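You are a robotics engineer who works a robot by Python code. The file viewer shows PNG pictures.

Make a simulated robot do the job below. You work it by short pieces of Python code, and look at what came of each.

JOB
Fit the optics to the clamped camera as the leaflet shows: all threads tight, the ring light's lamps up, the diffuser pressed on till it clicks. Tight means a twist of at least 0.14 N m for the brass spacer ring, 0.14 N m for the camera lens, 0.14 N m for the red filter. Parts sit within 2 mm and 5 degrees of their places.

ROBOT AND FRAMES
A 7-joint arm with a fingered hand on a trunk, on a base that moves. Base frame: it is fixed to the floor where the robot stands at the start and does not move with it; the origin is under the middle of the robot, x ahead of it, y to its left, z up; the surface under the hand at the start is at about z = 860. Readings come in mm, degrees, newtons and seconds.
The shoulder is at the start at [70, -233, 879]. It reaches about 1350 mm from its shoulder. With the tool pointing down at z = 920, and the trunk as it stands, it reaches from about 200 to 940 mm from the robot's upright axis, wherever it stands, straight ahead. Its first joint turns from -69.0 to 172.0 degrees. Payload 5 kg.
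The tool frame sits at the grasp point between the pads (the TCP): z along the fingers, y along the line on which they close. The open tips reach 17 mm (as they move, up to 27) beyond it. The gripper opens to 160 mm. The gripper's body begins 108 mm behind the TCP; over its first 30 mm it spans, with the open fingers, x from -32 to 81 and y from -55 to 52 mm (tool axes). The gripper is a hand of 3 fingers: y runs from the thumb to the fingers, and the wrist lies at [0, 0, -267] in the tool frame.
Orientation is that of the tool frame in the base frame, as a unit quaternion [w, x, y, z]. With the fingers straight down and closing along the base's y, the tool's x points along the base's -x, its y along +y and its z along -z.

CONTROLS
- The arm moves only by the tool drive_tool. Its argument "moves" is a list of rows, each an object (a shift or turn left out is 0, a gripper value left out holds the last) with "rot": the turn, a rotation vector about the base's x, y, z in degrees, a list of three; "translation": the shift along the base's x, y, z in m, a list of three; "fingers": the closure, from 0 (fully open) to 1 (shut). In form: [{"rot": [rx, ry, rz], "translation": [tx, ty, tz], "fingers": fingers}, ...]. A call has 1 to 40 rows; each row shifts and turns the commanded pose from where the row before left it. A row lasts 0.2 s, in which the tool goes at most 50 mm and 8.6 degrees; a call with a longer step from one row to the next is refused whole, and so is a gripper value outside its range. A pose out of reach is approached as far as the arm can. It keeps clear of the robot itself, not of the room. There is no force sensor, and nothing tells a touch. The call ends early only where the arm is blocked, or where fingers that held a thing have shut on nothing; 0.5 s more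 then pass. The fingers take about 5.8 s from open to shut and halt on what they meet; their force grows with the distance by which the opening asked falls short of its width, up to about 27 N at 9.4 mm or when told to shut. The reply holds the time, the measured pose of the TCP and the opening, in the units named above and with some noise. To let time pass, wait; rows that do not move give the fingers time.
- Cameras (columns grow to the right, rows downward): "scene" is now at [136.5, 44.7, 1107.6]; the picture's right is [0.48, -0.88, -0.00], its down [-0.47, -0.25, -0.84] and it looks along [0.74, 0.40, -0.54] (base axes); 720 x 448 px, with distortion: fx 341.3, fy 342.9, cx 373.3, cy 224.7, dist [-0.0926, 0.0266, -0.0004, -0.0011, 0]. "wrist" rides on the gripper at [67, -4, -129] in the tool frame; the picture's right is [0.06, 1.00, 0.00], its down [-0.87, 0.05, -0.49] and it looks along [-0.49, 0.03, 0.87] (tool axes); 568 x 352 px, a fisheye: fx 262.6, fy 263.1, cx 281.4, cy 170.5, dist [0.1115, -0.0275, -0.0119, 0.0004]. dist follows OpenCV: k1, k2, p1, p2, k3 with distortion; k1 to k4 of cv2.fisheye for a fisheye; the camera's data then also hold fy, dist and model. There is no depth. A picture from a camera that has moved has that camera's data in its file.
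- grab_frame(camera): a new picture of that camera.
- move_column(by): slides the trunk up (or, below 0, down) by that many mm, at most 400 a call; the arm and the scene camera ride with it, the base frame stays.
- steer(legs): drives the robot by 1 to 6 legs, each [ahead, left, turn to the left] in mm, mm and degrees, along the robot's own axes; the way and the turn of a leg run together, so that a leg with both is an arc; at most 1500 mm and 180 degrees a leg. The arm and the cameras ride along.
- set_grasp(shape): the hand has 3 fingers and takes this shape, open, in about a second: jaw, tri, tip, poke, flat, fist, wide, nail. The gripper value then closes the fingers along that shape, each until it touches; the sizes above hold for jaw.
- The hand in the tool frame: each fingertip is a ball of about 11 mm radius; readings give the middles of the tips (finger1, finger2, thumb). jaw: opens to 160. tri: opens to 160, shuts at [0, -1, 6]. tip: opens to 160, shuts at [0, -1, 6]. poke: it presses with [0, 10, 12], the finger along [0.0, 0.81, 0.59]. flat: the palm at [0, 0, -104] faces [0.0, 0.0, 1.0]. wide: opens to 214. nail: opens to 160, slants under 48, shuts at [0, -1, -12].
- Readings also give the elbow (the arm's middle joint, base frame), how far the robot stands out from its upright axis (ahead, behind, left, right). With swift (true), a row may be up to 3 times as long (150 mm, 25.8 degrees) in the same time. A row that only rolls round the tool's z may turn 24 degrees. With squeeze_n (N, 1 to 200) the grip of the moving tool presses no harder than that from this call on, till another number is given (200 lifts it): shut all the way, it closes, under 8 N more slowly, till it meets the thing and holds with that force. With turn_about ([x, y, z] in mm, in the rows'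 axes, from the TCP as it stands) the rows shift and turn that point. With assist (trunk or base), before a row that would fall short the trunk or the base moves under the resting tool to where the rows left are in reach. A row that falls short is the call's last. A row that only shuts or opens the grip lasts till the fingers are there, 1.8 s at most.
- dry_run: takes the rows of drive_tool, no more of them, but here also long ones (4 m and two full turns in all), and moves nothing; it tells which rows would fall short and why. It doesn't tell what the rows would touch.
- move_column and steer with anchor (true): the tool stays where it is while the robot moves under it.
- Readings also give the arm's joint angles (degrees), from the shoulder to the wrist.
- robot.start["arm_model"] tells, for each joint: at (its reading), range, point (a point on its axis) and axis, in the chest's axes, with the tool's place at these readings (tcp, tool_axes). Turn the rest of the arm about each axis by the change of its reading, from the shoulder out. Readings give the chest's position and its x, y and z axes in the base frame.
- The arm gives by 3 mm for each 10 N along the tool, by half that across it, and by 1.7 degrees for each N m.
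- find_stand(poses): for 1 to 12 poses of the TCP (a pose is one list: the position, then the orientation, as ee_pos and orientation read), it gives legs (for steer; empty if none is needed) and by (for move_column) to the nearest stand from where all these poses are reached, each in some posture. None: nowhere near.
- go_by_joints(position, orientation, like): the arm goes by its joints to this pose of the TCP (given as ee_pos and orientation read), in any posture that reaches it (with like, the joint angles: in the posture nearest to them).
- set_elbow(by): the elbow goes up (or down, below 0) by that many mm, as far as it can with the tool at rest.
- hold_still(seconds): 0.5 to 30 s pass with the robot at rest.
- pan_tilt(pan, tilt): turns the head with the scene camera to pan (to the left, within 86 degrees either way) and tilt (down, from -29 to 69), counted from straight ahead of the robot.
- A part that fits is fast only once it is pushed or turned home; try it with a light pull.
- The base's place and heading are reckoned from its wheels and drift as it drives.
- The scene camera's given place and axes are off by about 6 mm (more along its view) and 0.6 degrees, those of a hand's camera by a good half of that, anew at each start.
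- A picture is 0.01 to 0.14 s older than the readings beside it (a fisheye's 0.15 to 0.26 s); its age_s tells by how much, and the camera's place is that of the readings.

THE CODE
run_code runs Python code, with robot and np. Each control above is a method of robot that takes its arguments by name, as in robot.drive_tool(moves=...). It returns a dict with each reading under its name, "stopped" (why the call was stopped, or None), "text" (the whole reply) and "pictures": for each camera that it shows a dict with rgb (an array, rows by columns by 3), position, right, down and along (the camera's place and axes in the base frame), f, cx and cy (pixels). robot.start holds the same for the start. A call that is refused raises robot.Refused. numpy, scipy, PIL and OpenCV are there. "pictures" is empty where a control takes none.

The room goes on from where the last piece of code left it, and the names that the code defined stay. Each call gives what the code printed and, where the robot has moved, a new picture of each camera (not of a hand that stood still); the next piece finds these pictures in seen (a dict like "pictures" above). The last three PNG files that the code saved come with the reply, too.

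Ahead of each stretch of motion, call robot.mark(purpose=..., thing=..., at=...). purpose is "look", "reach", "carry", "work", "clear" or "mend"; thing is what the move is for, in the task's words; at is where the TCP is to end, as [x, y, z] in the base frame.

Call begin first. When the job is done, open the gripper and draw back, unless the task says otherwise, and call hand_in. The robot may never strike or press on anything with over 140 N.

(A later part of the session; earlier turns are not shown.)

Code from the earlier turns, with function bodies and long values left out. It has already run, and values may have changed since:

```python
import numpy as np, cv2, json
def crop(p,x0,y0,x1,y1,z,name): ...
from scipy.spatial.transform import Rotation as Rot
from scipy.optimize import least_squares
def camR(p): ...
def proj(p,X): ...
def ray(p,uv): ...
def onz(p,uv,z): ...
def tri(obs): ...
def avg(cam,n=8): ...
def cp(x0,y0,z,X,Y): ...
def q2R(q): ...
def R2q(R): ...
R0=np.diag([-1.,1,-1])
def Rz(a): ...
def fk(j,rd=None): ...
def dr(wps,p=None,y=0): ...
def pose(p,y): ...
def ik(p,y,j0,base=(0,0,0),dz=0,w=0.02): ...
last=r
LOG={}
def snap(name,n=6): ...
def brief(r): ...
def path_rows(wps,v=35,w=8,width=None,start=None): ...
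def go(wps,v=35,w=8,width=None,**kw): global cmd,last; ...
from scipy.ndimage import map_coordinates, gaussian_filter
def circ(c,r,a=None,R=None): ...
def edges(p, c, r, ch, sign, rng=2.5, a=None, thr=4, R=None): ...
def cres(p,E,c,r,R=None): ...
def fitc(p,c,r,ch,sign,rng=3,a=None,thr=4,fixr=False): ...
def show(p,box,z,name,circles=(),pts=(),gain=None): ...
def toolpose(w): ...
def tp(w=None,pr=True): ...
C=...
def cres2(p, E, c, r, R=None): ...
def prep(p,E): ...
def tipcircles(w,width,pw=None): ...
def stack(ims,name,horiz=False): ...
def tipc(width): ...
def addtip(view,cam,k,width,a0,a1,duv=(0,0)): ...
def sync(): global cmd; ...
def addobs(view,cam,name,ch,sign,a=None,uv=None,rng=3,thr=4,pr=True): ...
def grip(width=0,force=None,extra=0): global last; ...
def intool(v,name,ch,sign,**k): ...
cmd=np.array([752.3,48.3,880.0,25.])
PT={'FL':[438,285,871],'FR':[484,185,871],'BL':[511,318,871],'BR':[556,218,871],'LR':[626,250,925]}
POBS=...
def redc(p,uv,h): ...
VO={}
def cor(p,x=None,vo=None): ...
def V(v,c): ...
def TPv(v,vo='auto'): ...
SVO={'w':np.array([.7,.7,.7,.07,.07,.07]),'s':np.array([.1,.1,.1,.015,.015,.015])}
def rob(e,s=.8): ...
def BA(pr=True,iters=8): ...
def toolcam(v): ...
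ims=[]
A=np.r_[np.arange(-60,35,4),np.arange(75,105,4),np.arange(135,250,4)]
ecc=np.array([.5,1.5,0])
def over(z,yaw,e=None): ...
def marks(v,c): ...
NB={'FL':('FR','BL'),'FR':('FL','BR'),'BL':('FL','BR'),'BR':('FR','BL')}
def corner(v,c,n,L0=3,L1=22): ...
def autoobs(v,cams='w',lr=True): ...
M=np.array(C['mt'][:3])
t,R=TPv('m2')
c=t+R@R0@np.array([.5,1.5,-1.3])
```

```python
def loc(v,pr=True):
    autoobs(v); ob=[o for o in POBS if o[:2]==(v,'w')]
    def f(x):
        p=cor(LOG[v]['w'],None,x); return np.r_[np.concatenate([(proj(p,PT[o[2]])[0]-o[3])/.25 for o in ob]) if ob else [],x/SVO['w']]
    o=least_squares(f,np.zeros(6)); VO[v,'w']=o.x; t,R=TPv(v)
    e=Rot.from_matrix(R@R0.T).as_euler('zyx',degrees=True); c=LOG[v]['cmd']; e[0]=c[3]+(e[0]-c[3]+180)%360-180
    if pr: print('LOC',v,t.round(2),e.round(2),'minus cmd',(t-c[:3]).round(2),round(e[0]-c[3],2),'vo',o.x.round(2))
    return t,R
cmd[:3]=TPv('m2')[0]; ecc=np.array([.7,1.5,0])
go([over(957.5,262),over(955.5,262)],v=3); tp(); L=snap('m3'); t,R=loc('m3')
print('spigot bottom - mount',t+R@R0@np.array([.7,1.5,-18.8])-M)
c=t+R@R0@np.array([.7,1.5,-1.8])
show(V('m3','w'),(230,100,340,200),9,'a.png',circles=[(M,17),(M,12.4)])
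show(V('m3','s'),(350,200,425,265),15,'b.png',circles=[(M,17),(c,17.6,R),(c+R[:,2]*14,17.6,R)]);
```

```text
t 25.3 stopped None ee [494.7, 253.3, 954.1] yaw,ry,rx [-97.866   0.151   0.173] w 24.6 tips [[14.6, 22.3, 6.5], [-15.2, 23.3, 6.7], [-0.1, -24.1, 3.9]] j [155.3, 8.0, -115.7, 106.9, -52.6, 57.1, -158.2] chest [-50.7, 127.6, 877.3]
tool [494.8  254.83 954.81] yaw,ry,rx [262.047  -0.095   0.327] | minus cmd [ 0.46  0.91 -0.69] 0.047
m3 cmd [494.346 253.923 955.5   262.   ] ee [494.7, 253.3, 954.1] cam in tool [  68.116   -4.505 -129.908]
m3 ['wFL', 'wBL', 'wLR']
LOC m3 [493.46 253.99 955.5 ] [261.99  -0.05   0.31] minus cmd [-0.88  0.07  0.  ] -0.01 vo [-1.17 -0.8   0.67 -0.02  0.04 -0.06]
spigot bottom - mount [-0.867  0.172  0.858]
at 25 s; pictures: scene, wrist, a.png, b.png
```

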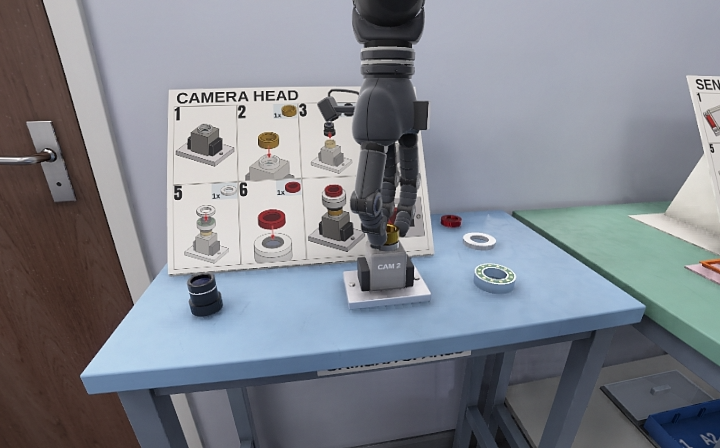

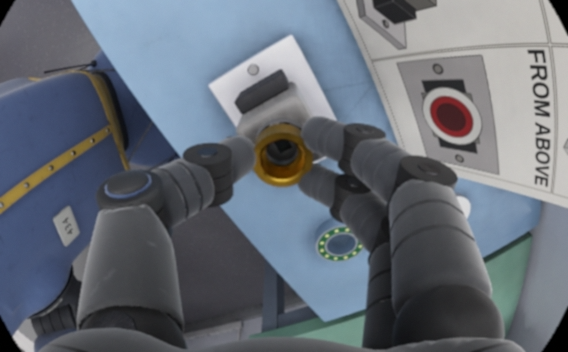

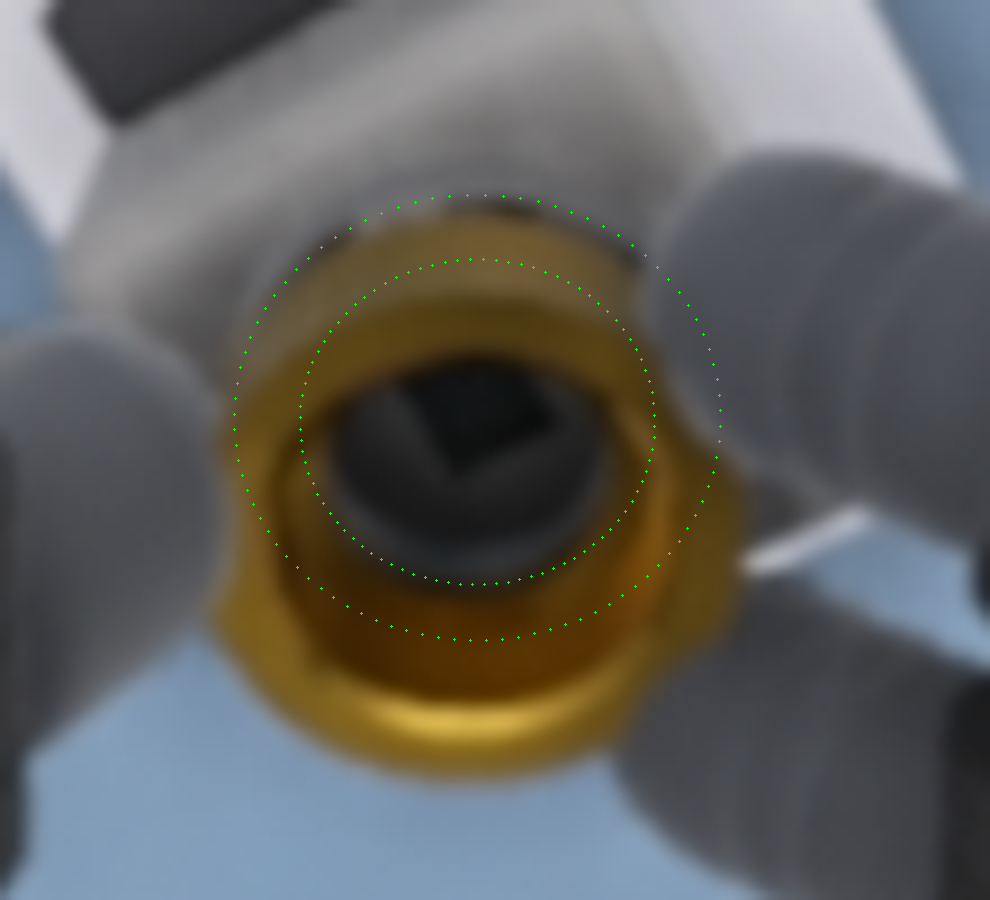

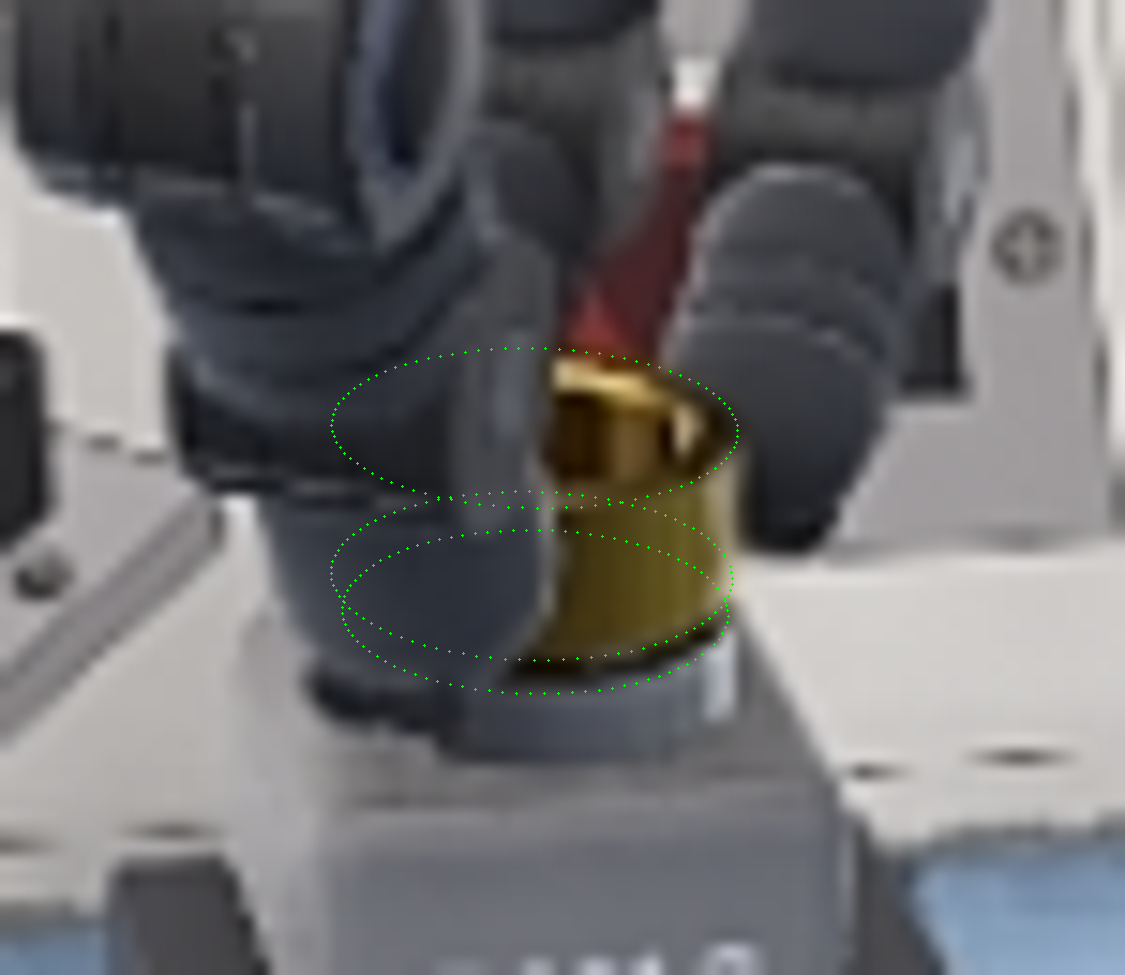

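```python
cmd[:3]=TPv('m3')[0]
go([over(955,262),over(952.5,262)],v=2); L=snap('m4'); t,R=loc('m4')
def look(v,zt=-1.8,r=17.6,h=14,box=(350,200,425,265),extra=()):
    t,R=TPv(v); c=t+R@R0@np.r_[ecc[:2],zt]; print('part top - mount',c-M)
    a=show(V(v,'w'),(225,100,340,205),7,None)
    b=show(V(v,'s'),box,735/(box[3]-box[1]),None,circles=list(extra))
    return stack([a,b],'a.png',True)
look('m4')
for v in('m2','m3','m4'):
    o=fitc(toolcam(v),[0,1.5,-1.8],17.7,'y',-1,a=A); print(v,'top',o[0],o[1],o[3])
```

```text
t 26.4 stopped None ee [495.4, 253.2, 954.1] yaw,ry,rx [-97.865  -0.098   0.237] w 24.6 tips [[14.9, 20.7, 6.4], [-14.6, 21.8, 6.6], [-0.2, -25.3, 3.7]] j [155.2, 8.0, -115.7, 107.0, -52.6, 56.9, -158.1] chest [-51.2, 127.5, 877.5]
m4 cmd [494.346 253.923 952.5   262.   ] ee [495.4, 253.2, 954.1] cam in tool [  67.547   -4.566 -129.514]
m4 ['wFL', 'wBL', 'wLR']
LOC m4 [493.82 253.88 954.18] [261.96  -0.1    0.32] minus cmd [-0.53 -0.04  1.68] -0.04 vo [-0.9  -0.14 -0.34  0.01  0.04 -0.04]
part top - mount [-0.527 -0.029 16.535]
m2 top [ 0.792  1.552 -1.8  ] 17.22640018531239 0.10864913033453175
m3 top [ 1.23   1.826 -1.8  ] 17.212098103534206 0.11768813052176935
m4 top [ 1.331  1.834 -1.8  ] 17.322459475866992 0.09956478738215394
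at 26 s; pictures: scene, wrist, a.png
```

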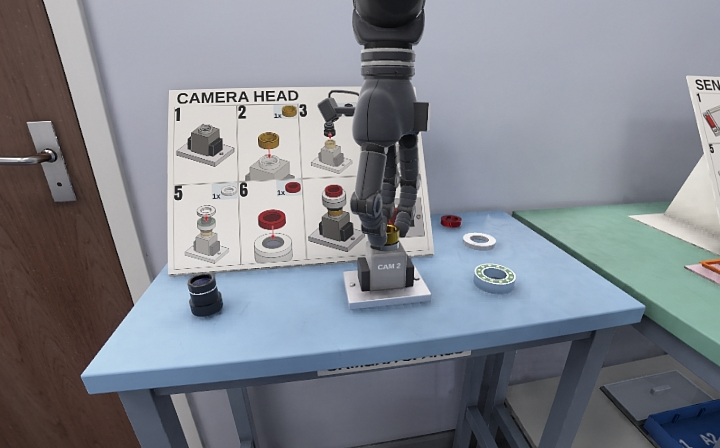

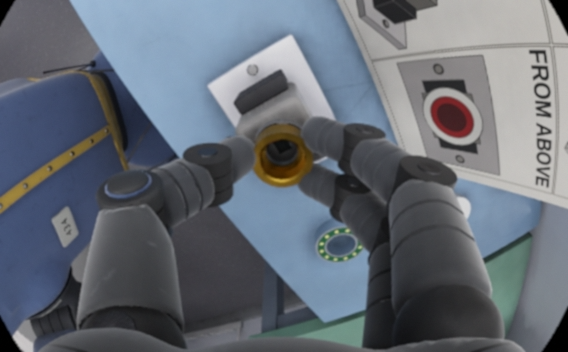

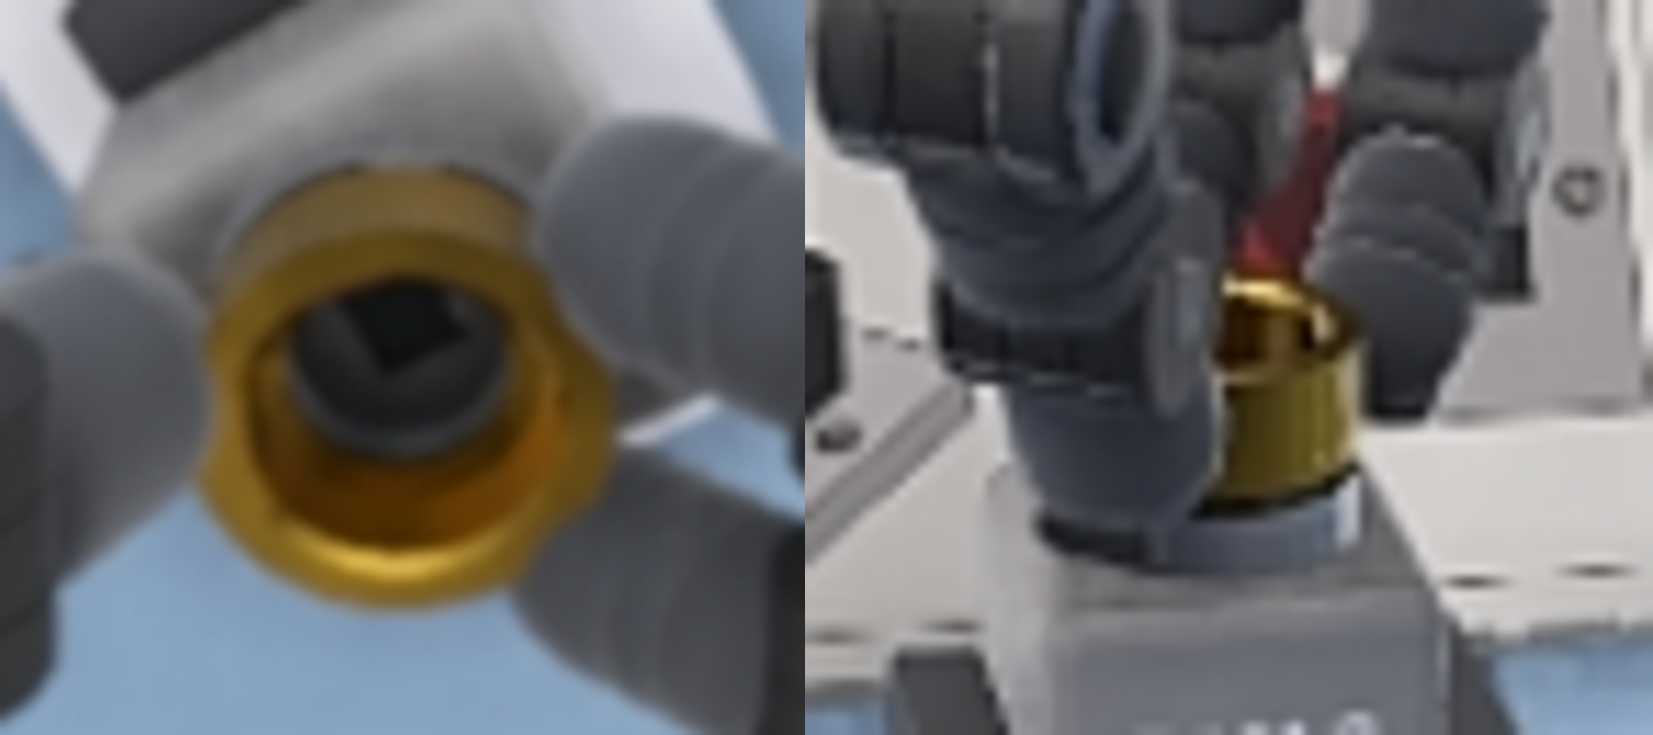

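```python
ecc=np.array([.9,1.7,0])
def screw(dyaw,dz=0,w=8,dxy=(0,0),width=None,**kw):
    global cmd,last
    n=int(np.ceil(abs(dyaw)/w)); c0=cmd[:3]+Rz(cmd[3])@ecc
    X=np.array([np.r_[c0+np.r_[dxy,dz]*k/n-Rz(cmd[3]+dyaw*k/n)@ecc,cmd[3]+dyaw*k/n] for k in range(n+1)])
    rows=[{'translation':[float(a)/1000 for a in x[:3]],'rot':[0,0,float(x[3])]} for x in np.diff(X,axis=0)]
    if width is not None: rows[0]['fingers']=1-width/160
    for i in range(0,n,40):
        last=robot.drive_tool(moves=rows[i:i+40],**kw)
        if last['stopped']: print('STOPPED',last['text']); break
    cmd=X[-1].copy(); brief(last)
robot.mark(purpose='work',thing='brass spacer ring: screw it in',at=[495,253,952])
screw(-104,-.6); tp(); L=snap('m5'); t,R=loc('m5'); look('m5')
o=fitc(toolcam('m5'),[0,1.5,-1.8],17.7,'y',-1,a=A); print('top',o[0],o[1],o[3])
```

```text
t 29.3 stopped None ee [499.2, 252.1, 953.8] yaw,ry,rx [157.987  -0.022   0.112] w 24.6 tips [[14.9, 20.7, 6.4], [-14.6, 21.8, 6.6], [0.0, -24.6, 5.0]] j [146.3, 10.1, -104.6, 104.9, -70.0, 52.3, -60.8] chest [-51.2, 127.4, 877.8]
tool [496.94 254.77 954.92] yaw,ry,rx [157.942   0.028  -0.037] | minus cmd [-0.44  0.74  3.02] -0.058
m5 cmd [497.376 254.034 951.9   158.   ] ee [499.2, 252.1, 953.8] cam in tool [  63.883   -5.933 -130.113]
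m5 []
LOC m5 [496.94 254.77 954.92] [157.94   0.03  -0.04] minus cmd [-0.44  0.74  3.02] -0.06 vo [0. 0. 0. 0. 0. 0.]
part top - mount [-0.269  0.512 17.277]
top [ 1.844  1.129 -1.8  ] 17.523755274582243 0.10278833970989815
at 29 s; pictures: scene, wrist, a.png
```

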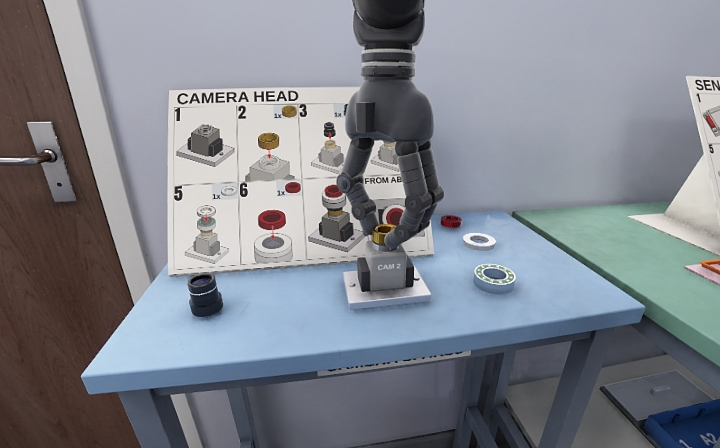

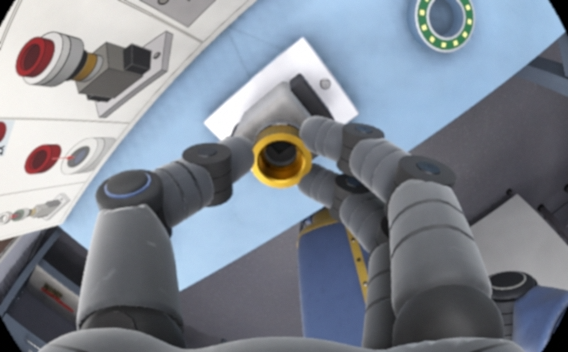

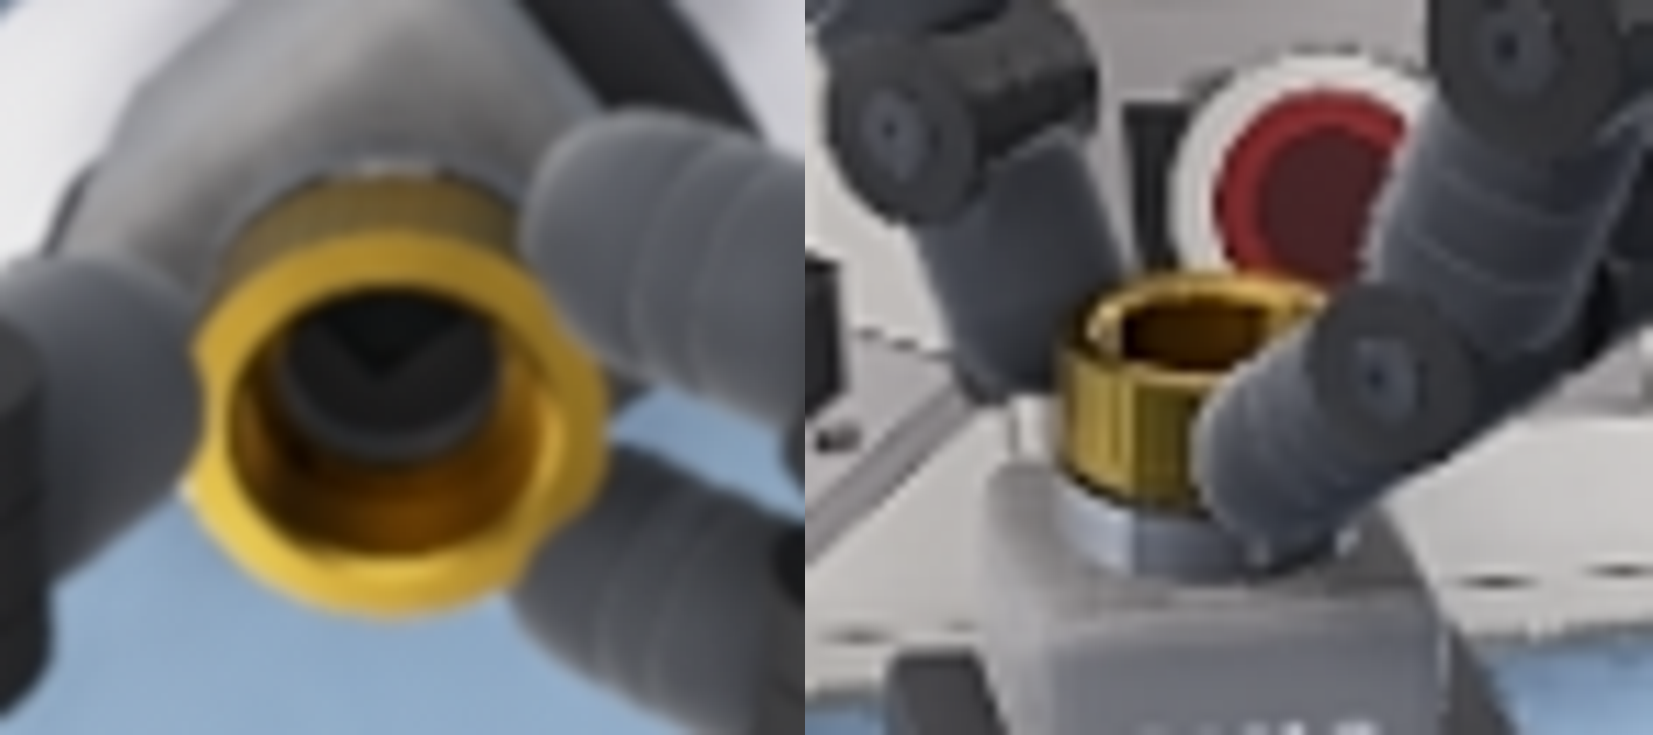

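```python
def corner(v,c,n,L0=3,L1=20,dbg=False):
    p=V(v,c); X=np.array(PT[n]); im=p['img'][...,0]; lines=[]
    for m in NB[n]:
        d=np.array(PT[m])-X; d/=np.linalg.norm(d); S=X+np.linspace(L0,L1,14)[:,None]*d; uv=proj(p,S)
        if uv.min()<4 or uv[:,0].max()>im.shape[1]-5 or uv[:,1].max()>im.shape[0]-5: return None
        t=uv[-1]-uv[0]; nn=np.array([t[1],-t[0]])/np.linalg.norm(t)
        if nn@(proj(p,np.r_[M[:2],X[2]])[0]-uv[0])<0: nn=-nn
        ss=np.arange(-4.5,4.51,.1); XY=uv[:,None]+ss[None,:,None]*nn; PR=map_coordinates(im,[XY[...,1],XY[...,0]],order=3)
        g=PR[:,10:]-PR[:,:-10]; i=g.argmax(1); ok=(g.max(1)>10)&(i>0)&(i<g.shape[1]-1)
        if dbg: print(n,m,ss[i+5].round(1),g.max(1).round(0))
        if ok.sum()<11: return None
        E=(uv+ss[i+5][:,None]*nn)[ok]; W=onz(p,E,X[2])[:,:2]; n2=np.array([d[1],-d[0]]); off=W@n2
        if (np.abs(off-np.median(off))<.4).sum()<11: return None
        lines.append((n2,np.median(off)))
    xy=np.linalg.solve(np.array([l[0] for l in lines]),[l[1] for l in lines]); return tuple(proj(p,np.r_[xy,X[2]])[0])
for n in NB: print(corner('m5','w',n,dbg=True))
show(V('m5','w'),(180,0,490,220),4.5,'a.png',pts=marks('m5','w'),circles=[(M,17),(C['rl'][:3],C['rl'][3])]);
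```

```text
FL FR [-4.  -4.  -4.   4.   2.5  0.5 -1.4 -2.4 -3.7 -4.  -4.  -4.  -4.  -4. ] [ 2.  1.  2. -3. -2. -2. -1.  0.  1.  1.  1.  2.  2.  1.]
None
FR FL [ 2.1 -3.5 -3.9 -4.  -4.  -3.9 -3.8 -3.7 -3.7 -3.7 -3.8 -3.9 -3.7 -3.4] [ 1.  9. 26. 33. 35. 35. 36. 39. 40. 42. 43. 44. 47. 44.]
None
BL FL [ 0.9  0.8  0.7  0.6  0.5  0.4  0.3  0.2  0.2  0.1 -0.   0.1 -3.7 -2.8] [39. 39. 39. 38. 37. 38. 39. 42. 44. 43. 40. 32. 29. 24.]
None
BR FR [-0.2 -1.1 -1.4 -1.2 -1.1 -1.1 -1.1 -0.9 -0.8 -0.7 -0.6 -0.5 -0.3 -0.3] [ 1. 21. 36. 37. 39. 39. 39. 38. 38. 37. 37. 38. 37. 37.]
BR BL [4.  4.  4.  4.  4.  4.  4.  4.  4.  4.  3.9 3.5 3.4 3.1] [24. 27. 32. 36. 38. 39. 40. 40. 38. 38. 37. 36. 35. 32.]
None
at 29 s; pictures: a.png
```

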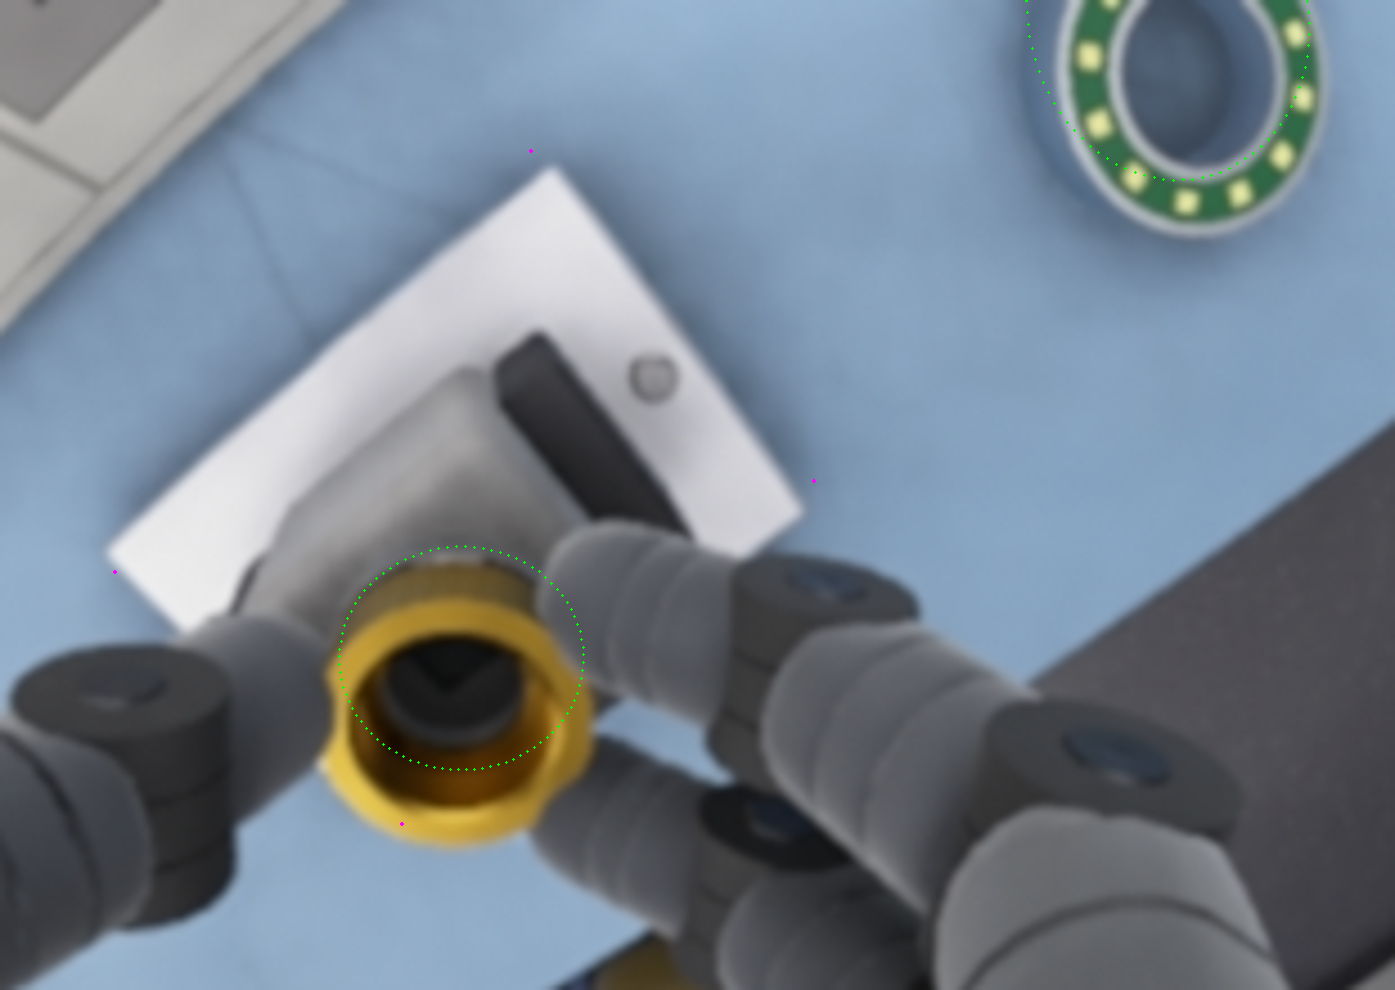

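```python
Z=[{'translation':[0,0,0]}]
def run(rows,**kw):
    global last
    for i in range(0,len(rows),40):
        last=robot.drive_tool(moves=rows[i:i+40],**kw)
        if last['stopped']: print('STOPPED',last['text']); raise RuntimeError('stopped')
    brief(last)
def go(wps,v=35,w=8,width=None,settle=1,**kw):
    global cmd
    rows,X=path_rows(wps,v,w,width); cmd=X[-1].copy(); run(rows+Z*settle,**kw)
def screw(dyaw,dz=0,w=8,dxy=(0,0),width=None,settle=2,**kw):
    global cmd
    n=int(np.ceil(abs(dyaw)/w)); c0=cmd[:3]+Rz(cmd[3])@ecc
    X=np.array([np.r_[c0+np.r_[dxy,dz]*k/n-Rz(cmd[3]+dyaw*k/n)@ecc,cmd[3]+dyaw*k/n] for k in range(n+1)])
    rows=[{'translation':[float(a)/1000 for a in x[:3]],'rot':[0,0,float(x[3])]} for x in np.diff(X,axis=0)]
    if width is not None: rows[0]['fingers']=1-width/160
    cmd=X[-1].copy(); run(rows+Z*settle,**kw)
def chk(v,**k):
    tp(); snap(v); loc(v); im=look(v,**k)
    return im
screw(-104,-.3); chk('m6')
o=fitc(toolcam('m6'),[0,1.5,-1.8],17.7,'y',-1,a=A); print('top',o[0],o[1],o[3])
```

```text
t 32.3 stopped None ee [497.3, 249.6, 954.6] yaw,ry,rx [54.     0.412  0.304] w 25.0 tips [[15.1, 21.4, 5.6], [-14.6, 21.8, 6.6], [-0.3, -24.4, 4.0]] j [146.1, 10.6, -104.4, 105.2, -70.1, 52.3, 43.1] chest [-51.1, 127.7, 877.0]
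tool [497.21 251.02 952.59] yaw,ry,rx [53.979  0.425  0.255] | minus cmd [ 0.46 -0.05  0.99] -0.021
m6 cmd [496.751 251.067 951.6    54.   ] ee [497.3, 249.6, 954.6] cam in tool [  65.803   -3.044 -127.037]
m6 ['wFR', 'wBR']
LOC m6 [496.94 250.68 953.19] [54.01  0.42  0.25] minus cmd [ 0.19 -0.38  1.59] 0.01 vo [-0.24 -0.33  0.61 -0.01 -0.    0.03]
part top - mount [ 0.347 -0.602 15.563]
top [ 1.897  2.372 -1.8  ] 17.696089624235015 0.09604561907482156
at 32 s; pictures: scene, wrist, a.png
```

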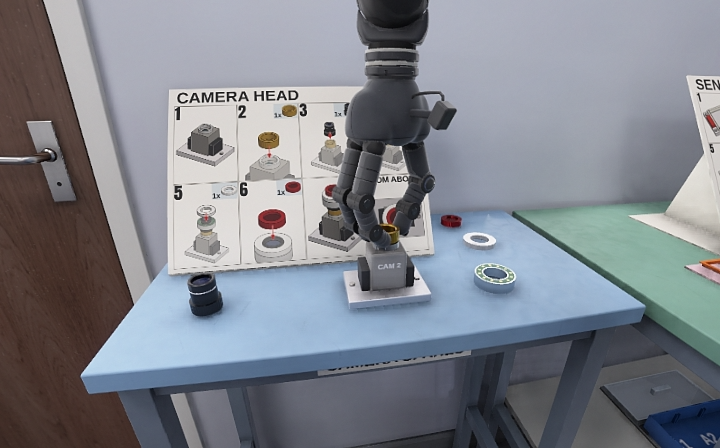

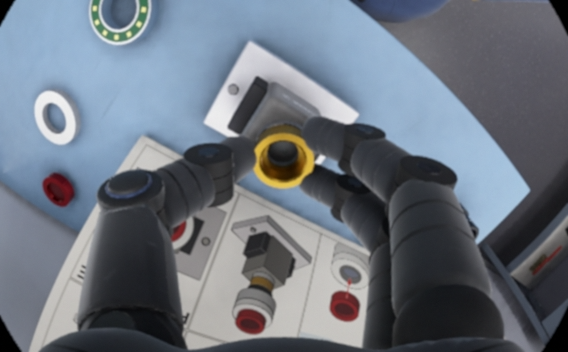

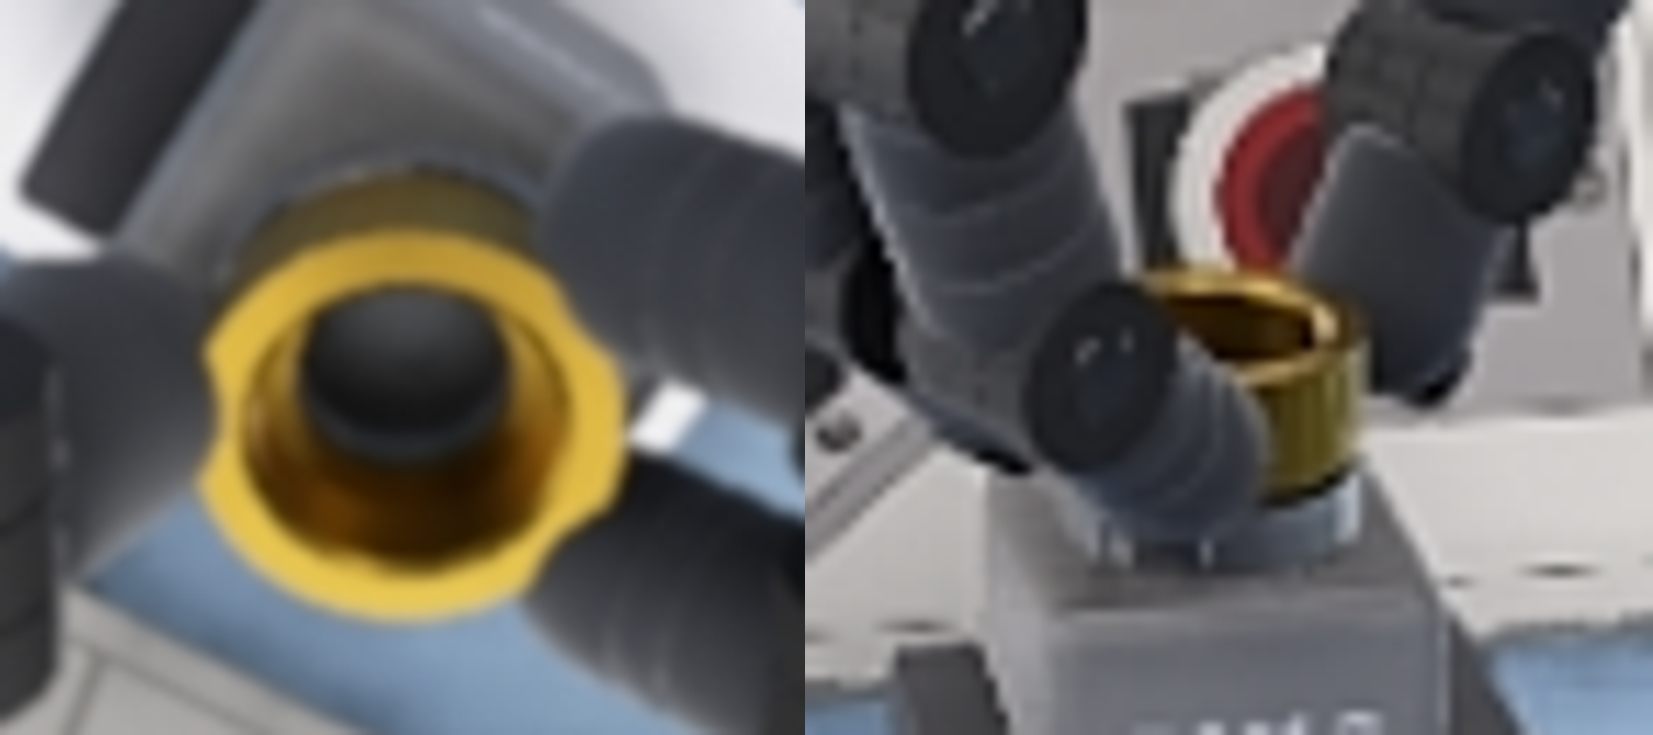

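```python
screw(-120,0); chk('m7')
o=fitc(toolcam('m7'),[0,1.5,-1.8],17.7,'y',-1,a=A); print('top',o[0],o[1],o[3])
ims=[]
for v in('m4','m5','m6','m7'):
    ims.append(show(V(v,'s'),(366,218,406,256),15,None,circles=[(M+[0,0,17],17.6),(M,17)]))
stack([stack(ims[:2],None,True),stack(ims[2:],None,True)],'b.png');
```

```text
t 35.8 stopped None ee [495.6, 252.4, 953.4] yaw,ry,rx [-66.078   0.418   0.409] w 25.0 tips [[15.1, 21.7, 5.2], [-15.0, 21.1, 4.9], [-0.4, -24.9, 5.5]] j [144.8, 10.8, -102.5, 105.1, -72.1, 51.5, 163.0] chest [-51.1, 127.8, 877.3]
tool [494.6  255.7  952.99] yaw,ry,rx [-66.097   0.27    0.547] | minus cmd [0.61 2.78 1.39] -0.097
m7 cmd [493.986 252.926 951.6   -66.   ] ee [495.6, 252.4, 953.4] cam in tool [  70.273   -3.986 -128.626]
m7 ['wFL', 'wBL']
LOC m7 [493.96 252.95 953.41] [-66.1    0.29   0.45] minus cmd [-0.02  0.03  1.81] -0.1 vo [-0.58 -2.54  0.33 -0.1   0.02  0.  ]
part top - mount [ 0.137 -0.187 15.759]
top [ 1.077  1.531 -1.8  ] 17.50426490675871 0.09772548080475317
at 36 s; pictures: scene, wrist, a.png, b.png
```

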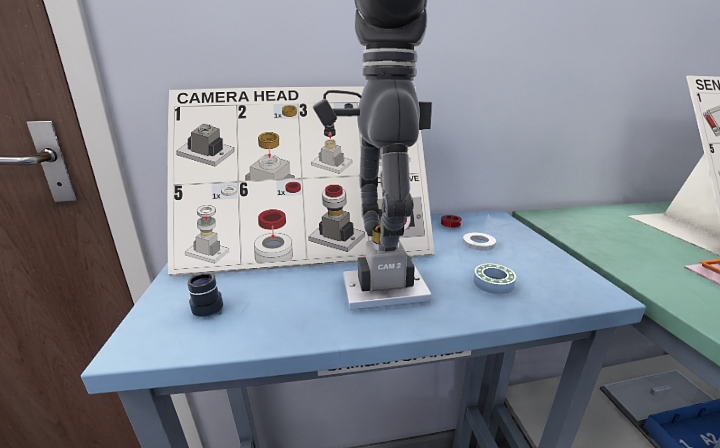

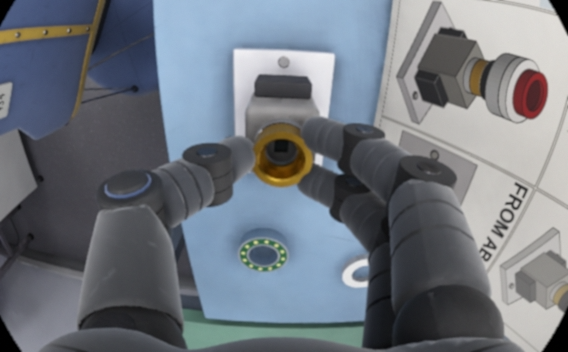

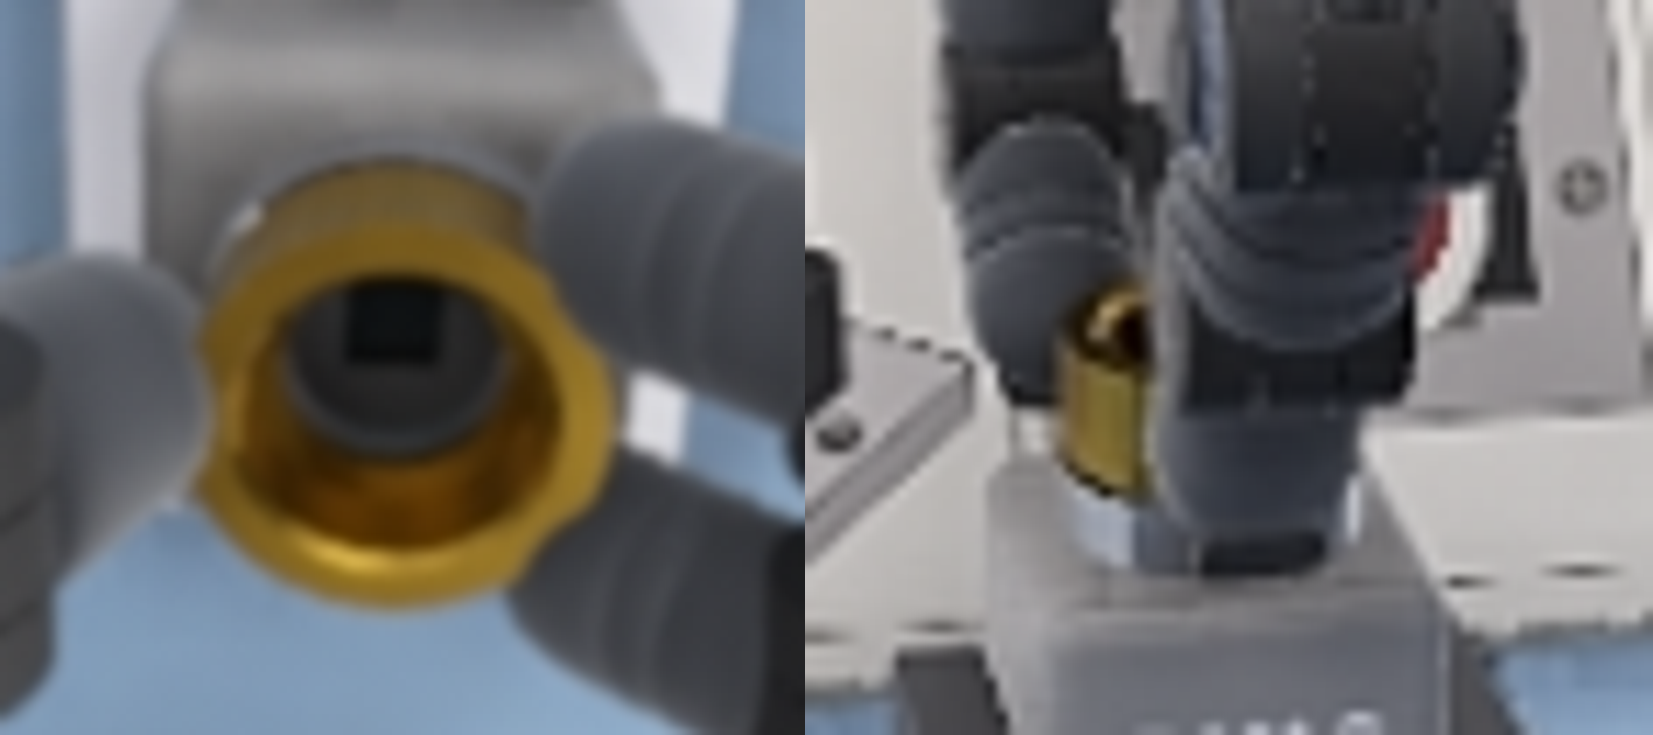

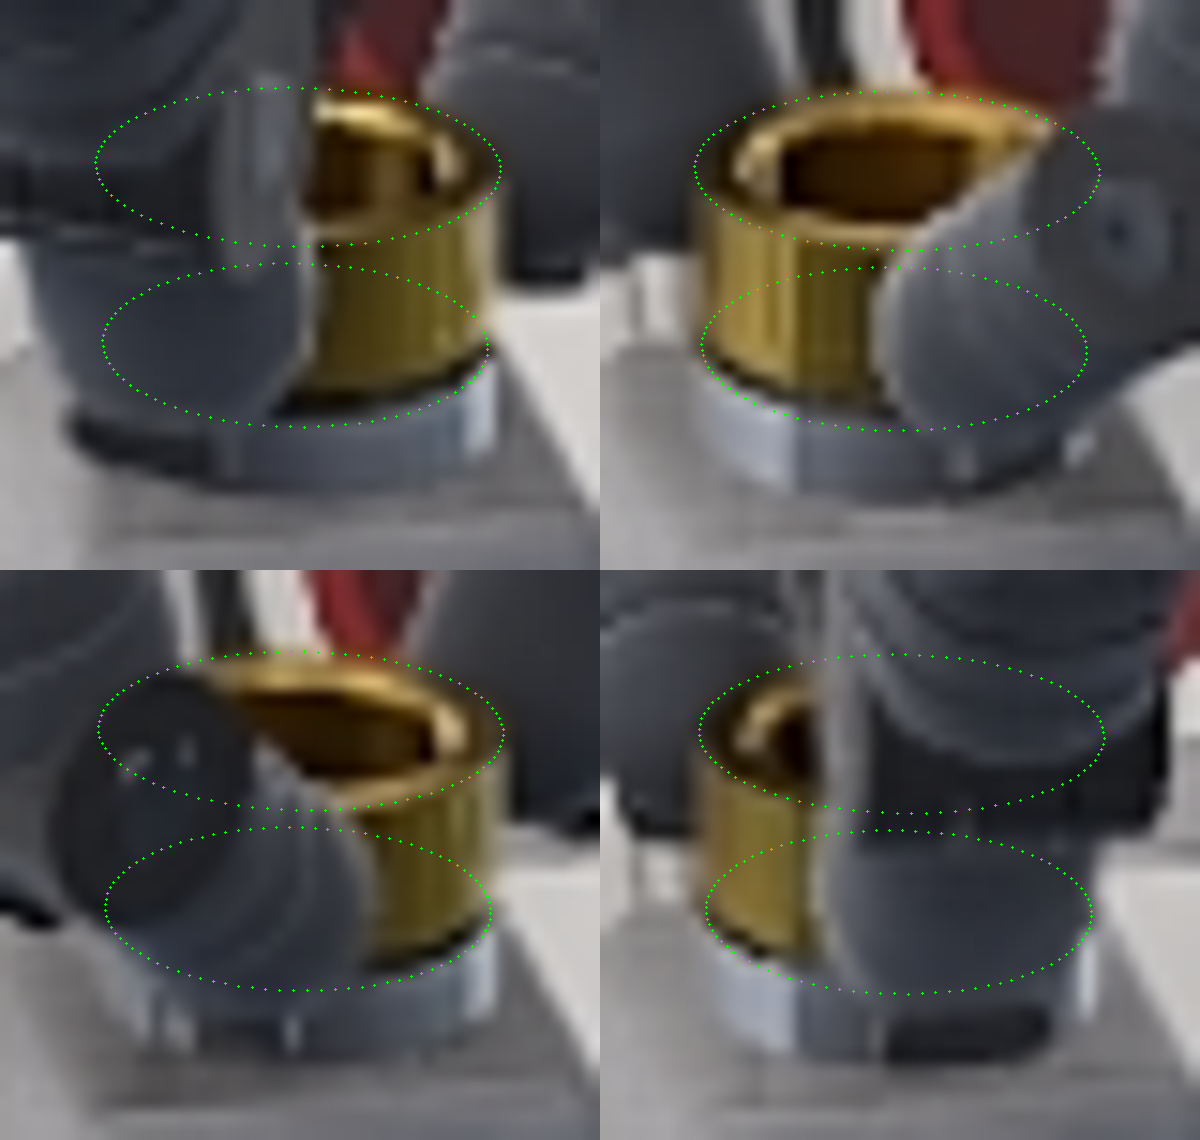

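```python
def regrip(open_w,z,yaw=262,force=14,name=None):
    global cmd
    tgt=over(z,yaw); d=tgt-cmd; n=int(np.ceil(abs(d[3])/23.5))
    rows=[{'fingers':1-open_w/160}]+[{'rot':[0,0,float(d[3]/n)]}]*n+[{'translation':[float(a)/1000 for a in d[:3]]}]+Z
    cmd=tgt; run(rows)
    if name: snap(name); loc(name)
    grip(0,force,1)
regrip(46,952.8,name='m8'); chk('m9')
ims=[]
for v in('m4','m8'):
    ims.append(show(V(v,'s'),(366,218,406,256),15,None,circles=[(M+[0,0,17],17.6),(M,17)]))
stack(ims,'b.png',True);
```

```text
t 40.6 stopped None ee [495.3, 252.8, 953.5] yaw,ry,rx [-97.704   0.065   0.248] w 45.2 tips [[15.1, 32.6, 7.3], [-15.1, 32.8, 5.7], [0.1, -34.7, 5.2]] j [169.3, -0.7, -136.4, 108.9, -14.6, 61.9, -142.0] chest [-51.5, 127.8, 877.5]
m8 cmd [494.176 254.148 952.8   262.   ] ee [495.3, 252.8, 953.5] cam in tool [  68.16   -5.33 -129.11]
m8 ['wFL', 'wBL', 'wLR']
LOC m8 [494.57 253.31 953.21] [262.23  -0.08   0.21] minus cmd [ 0.39 -0.84  0.41] 0.23 vo [ 0.19 -0.74 -0.43 -0.02 -0.   -0.01]
t 42.3 stopped None ee [494.9, 252.9, 953.1] yaw,ry,rx [-97.865   0.075   0.086] w 24.3 tips [[15.0, 21.8, 5.9], [-15.1, 22.0, 5.8], [0.6, -24.9, 4.7]] j [169.3, -0.7, -136.4, 109.0, -14.6, 61.9, -141.9] chest [-51.5, 127.8, 877.5]
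tool [494.05 254.18 953.14] yaw,ry,rx [262.131  -0.072   0.219] | minus cmd [-0.13  0.03  0.34] 0.131
m9 cmd [494.176 254.148 952.8   262.   ] ee [494.9, 252.9, 953.1] cam in tool [  67.808   -5.299 -129.203]
m9 ['wFL', 'wBL', 'wLR']
LOC m9 [493.79 253.77 952.65] [262.09  -0.06   0.22] minus cmd [-0.39 -0.38 -0.15] 0.09 vo [-0.2  -0.41 -0.48  0.    0.01 -0.04]
part top - mount [-0.387 -0.366 15.011]
at 42 s; pictures: scene, wrist, a.png, b.png
```

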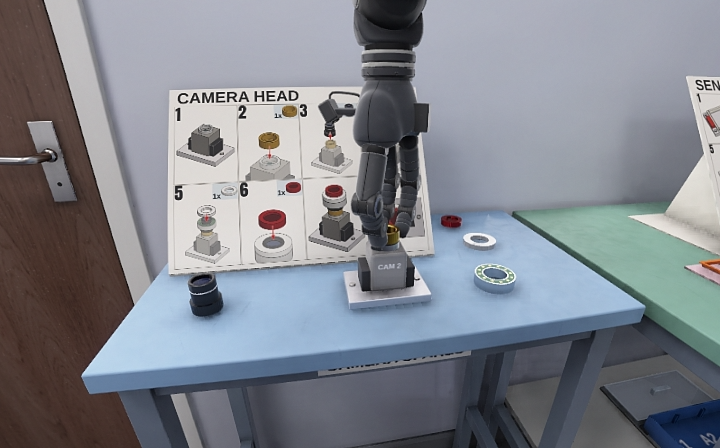

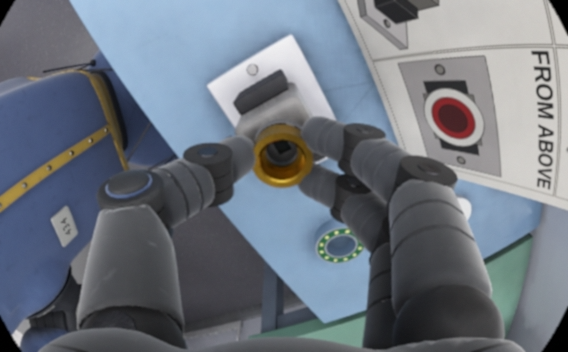

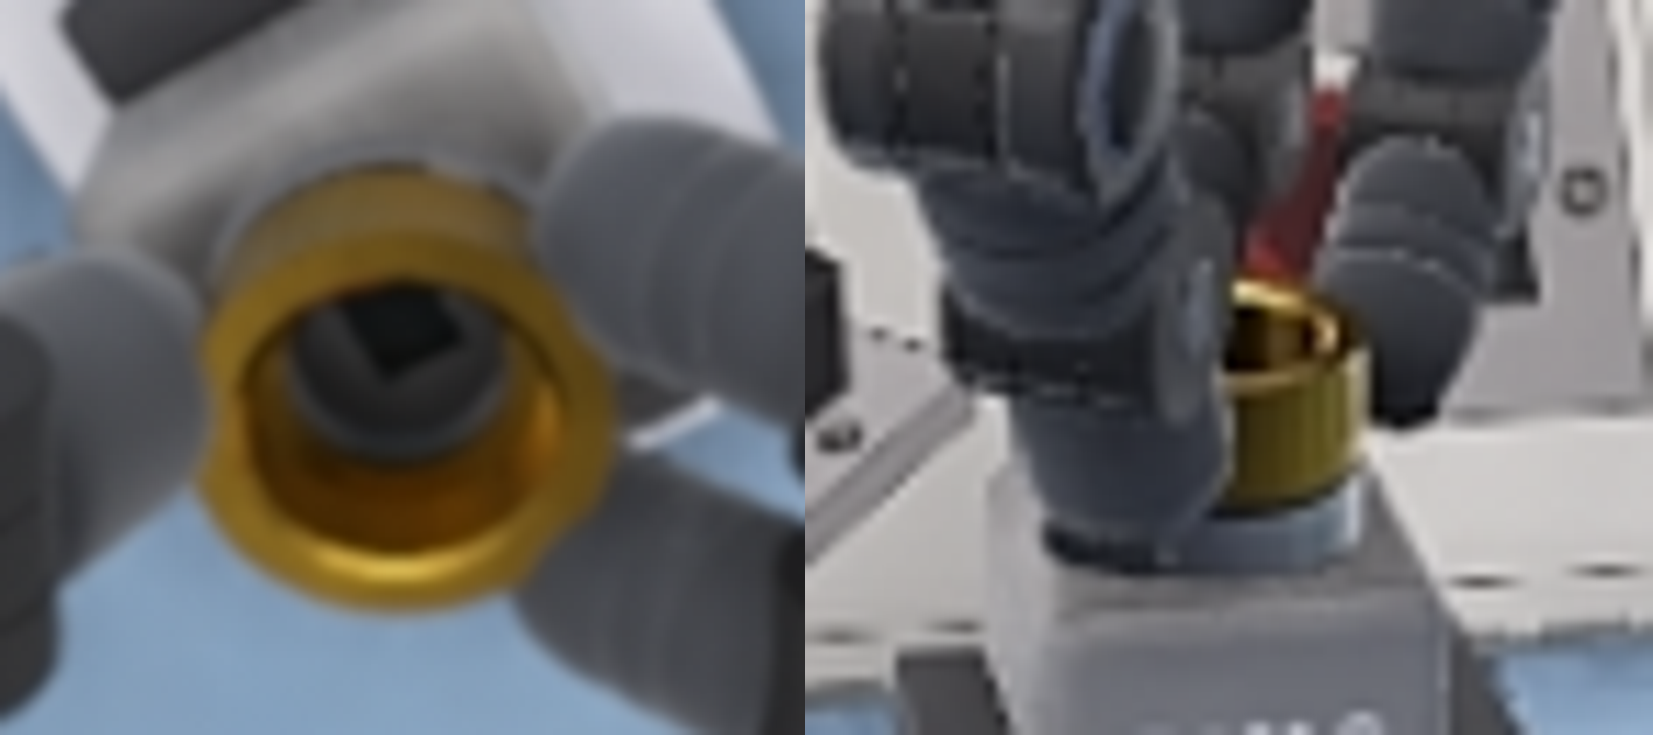

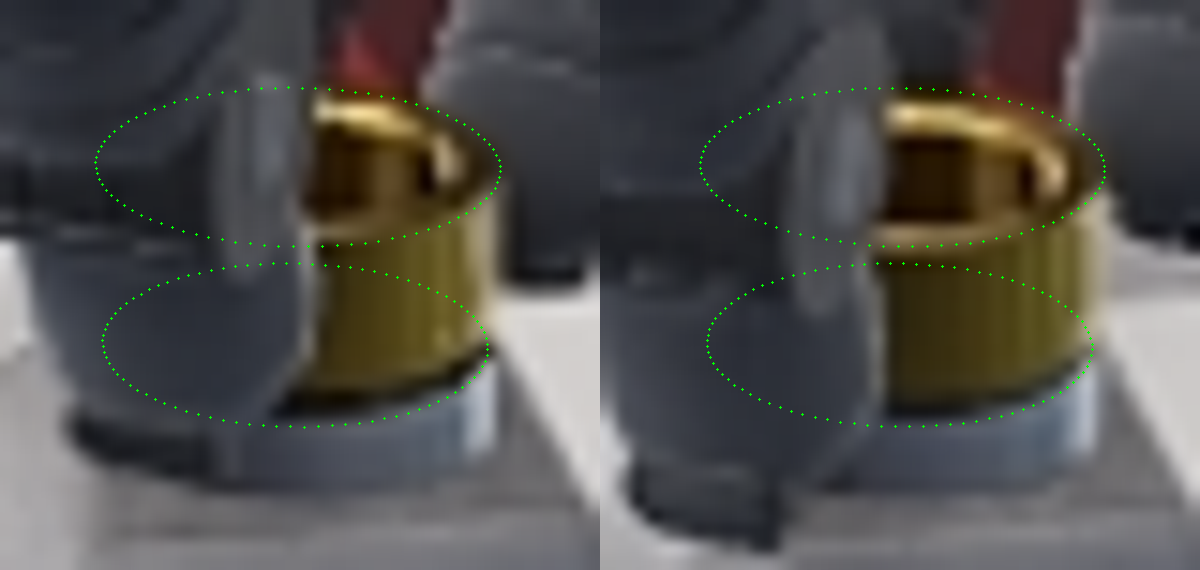

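```python
for k in range(3):
    screw(-104,-.3); v='m1%d'%k; p,e=tp(); snap(v); loc(v)
    if e[0]-cmd[3]>.15: break
look(v)
ims=[]
for u in('m8',v):
    ims.append(show(V(u,'s'),(366,218,406,256),15,None,circles=[(M+[0,0,17],17.6),(M,17)]))
stack(ims,'b.png',True);
```

```text
t 45.5 stopped None ee [499.1, 253.6, 952.2] yaw,ry,rx [158.324  -0.134   0.091] w 24.0 tips [[14.7, 21.4, 5.7], [-15.1, 22.0, 5.8], [0.6, -24.9, 4.7]] j [150.7, 9.3, -110.1, 106.0, -61.8, 54.5, -58.1] chest [-51.1, 127.7, 877.3]
tool [497.43 254.19 952.26] yaw,ry,rx [158.248  -0.197  -0.055] | minus cmd [ 0.23 -0.07 -0.24] 0.248
m10 cmd [497.206 254.26  952.5   158.   ] ee [499.1, 253.6, 952.2] cam in tool [  64.984   -4.097 -129.188]
m10 ['wFR', 'wBL', 'wBR']
LOC m10 [496.98 253.94 953.28] [158.39  -0.18  -0.03] minus cmd [-0.23 -0.32  0.78] 0.39 vo [-0.36 -0.15  0.99  0.02  0.02  0.14]
part top - mount [-0.214 -0.329 15.638]
at 45 s; pictures: scene, wrist, a.png, b.png
```

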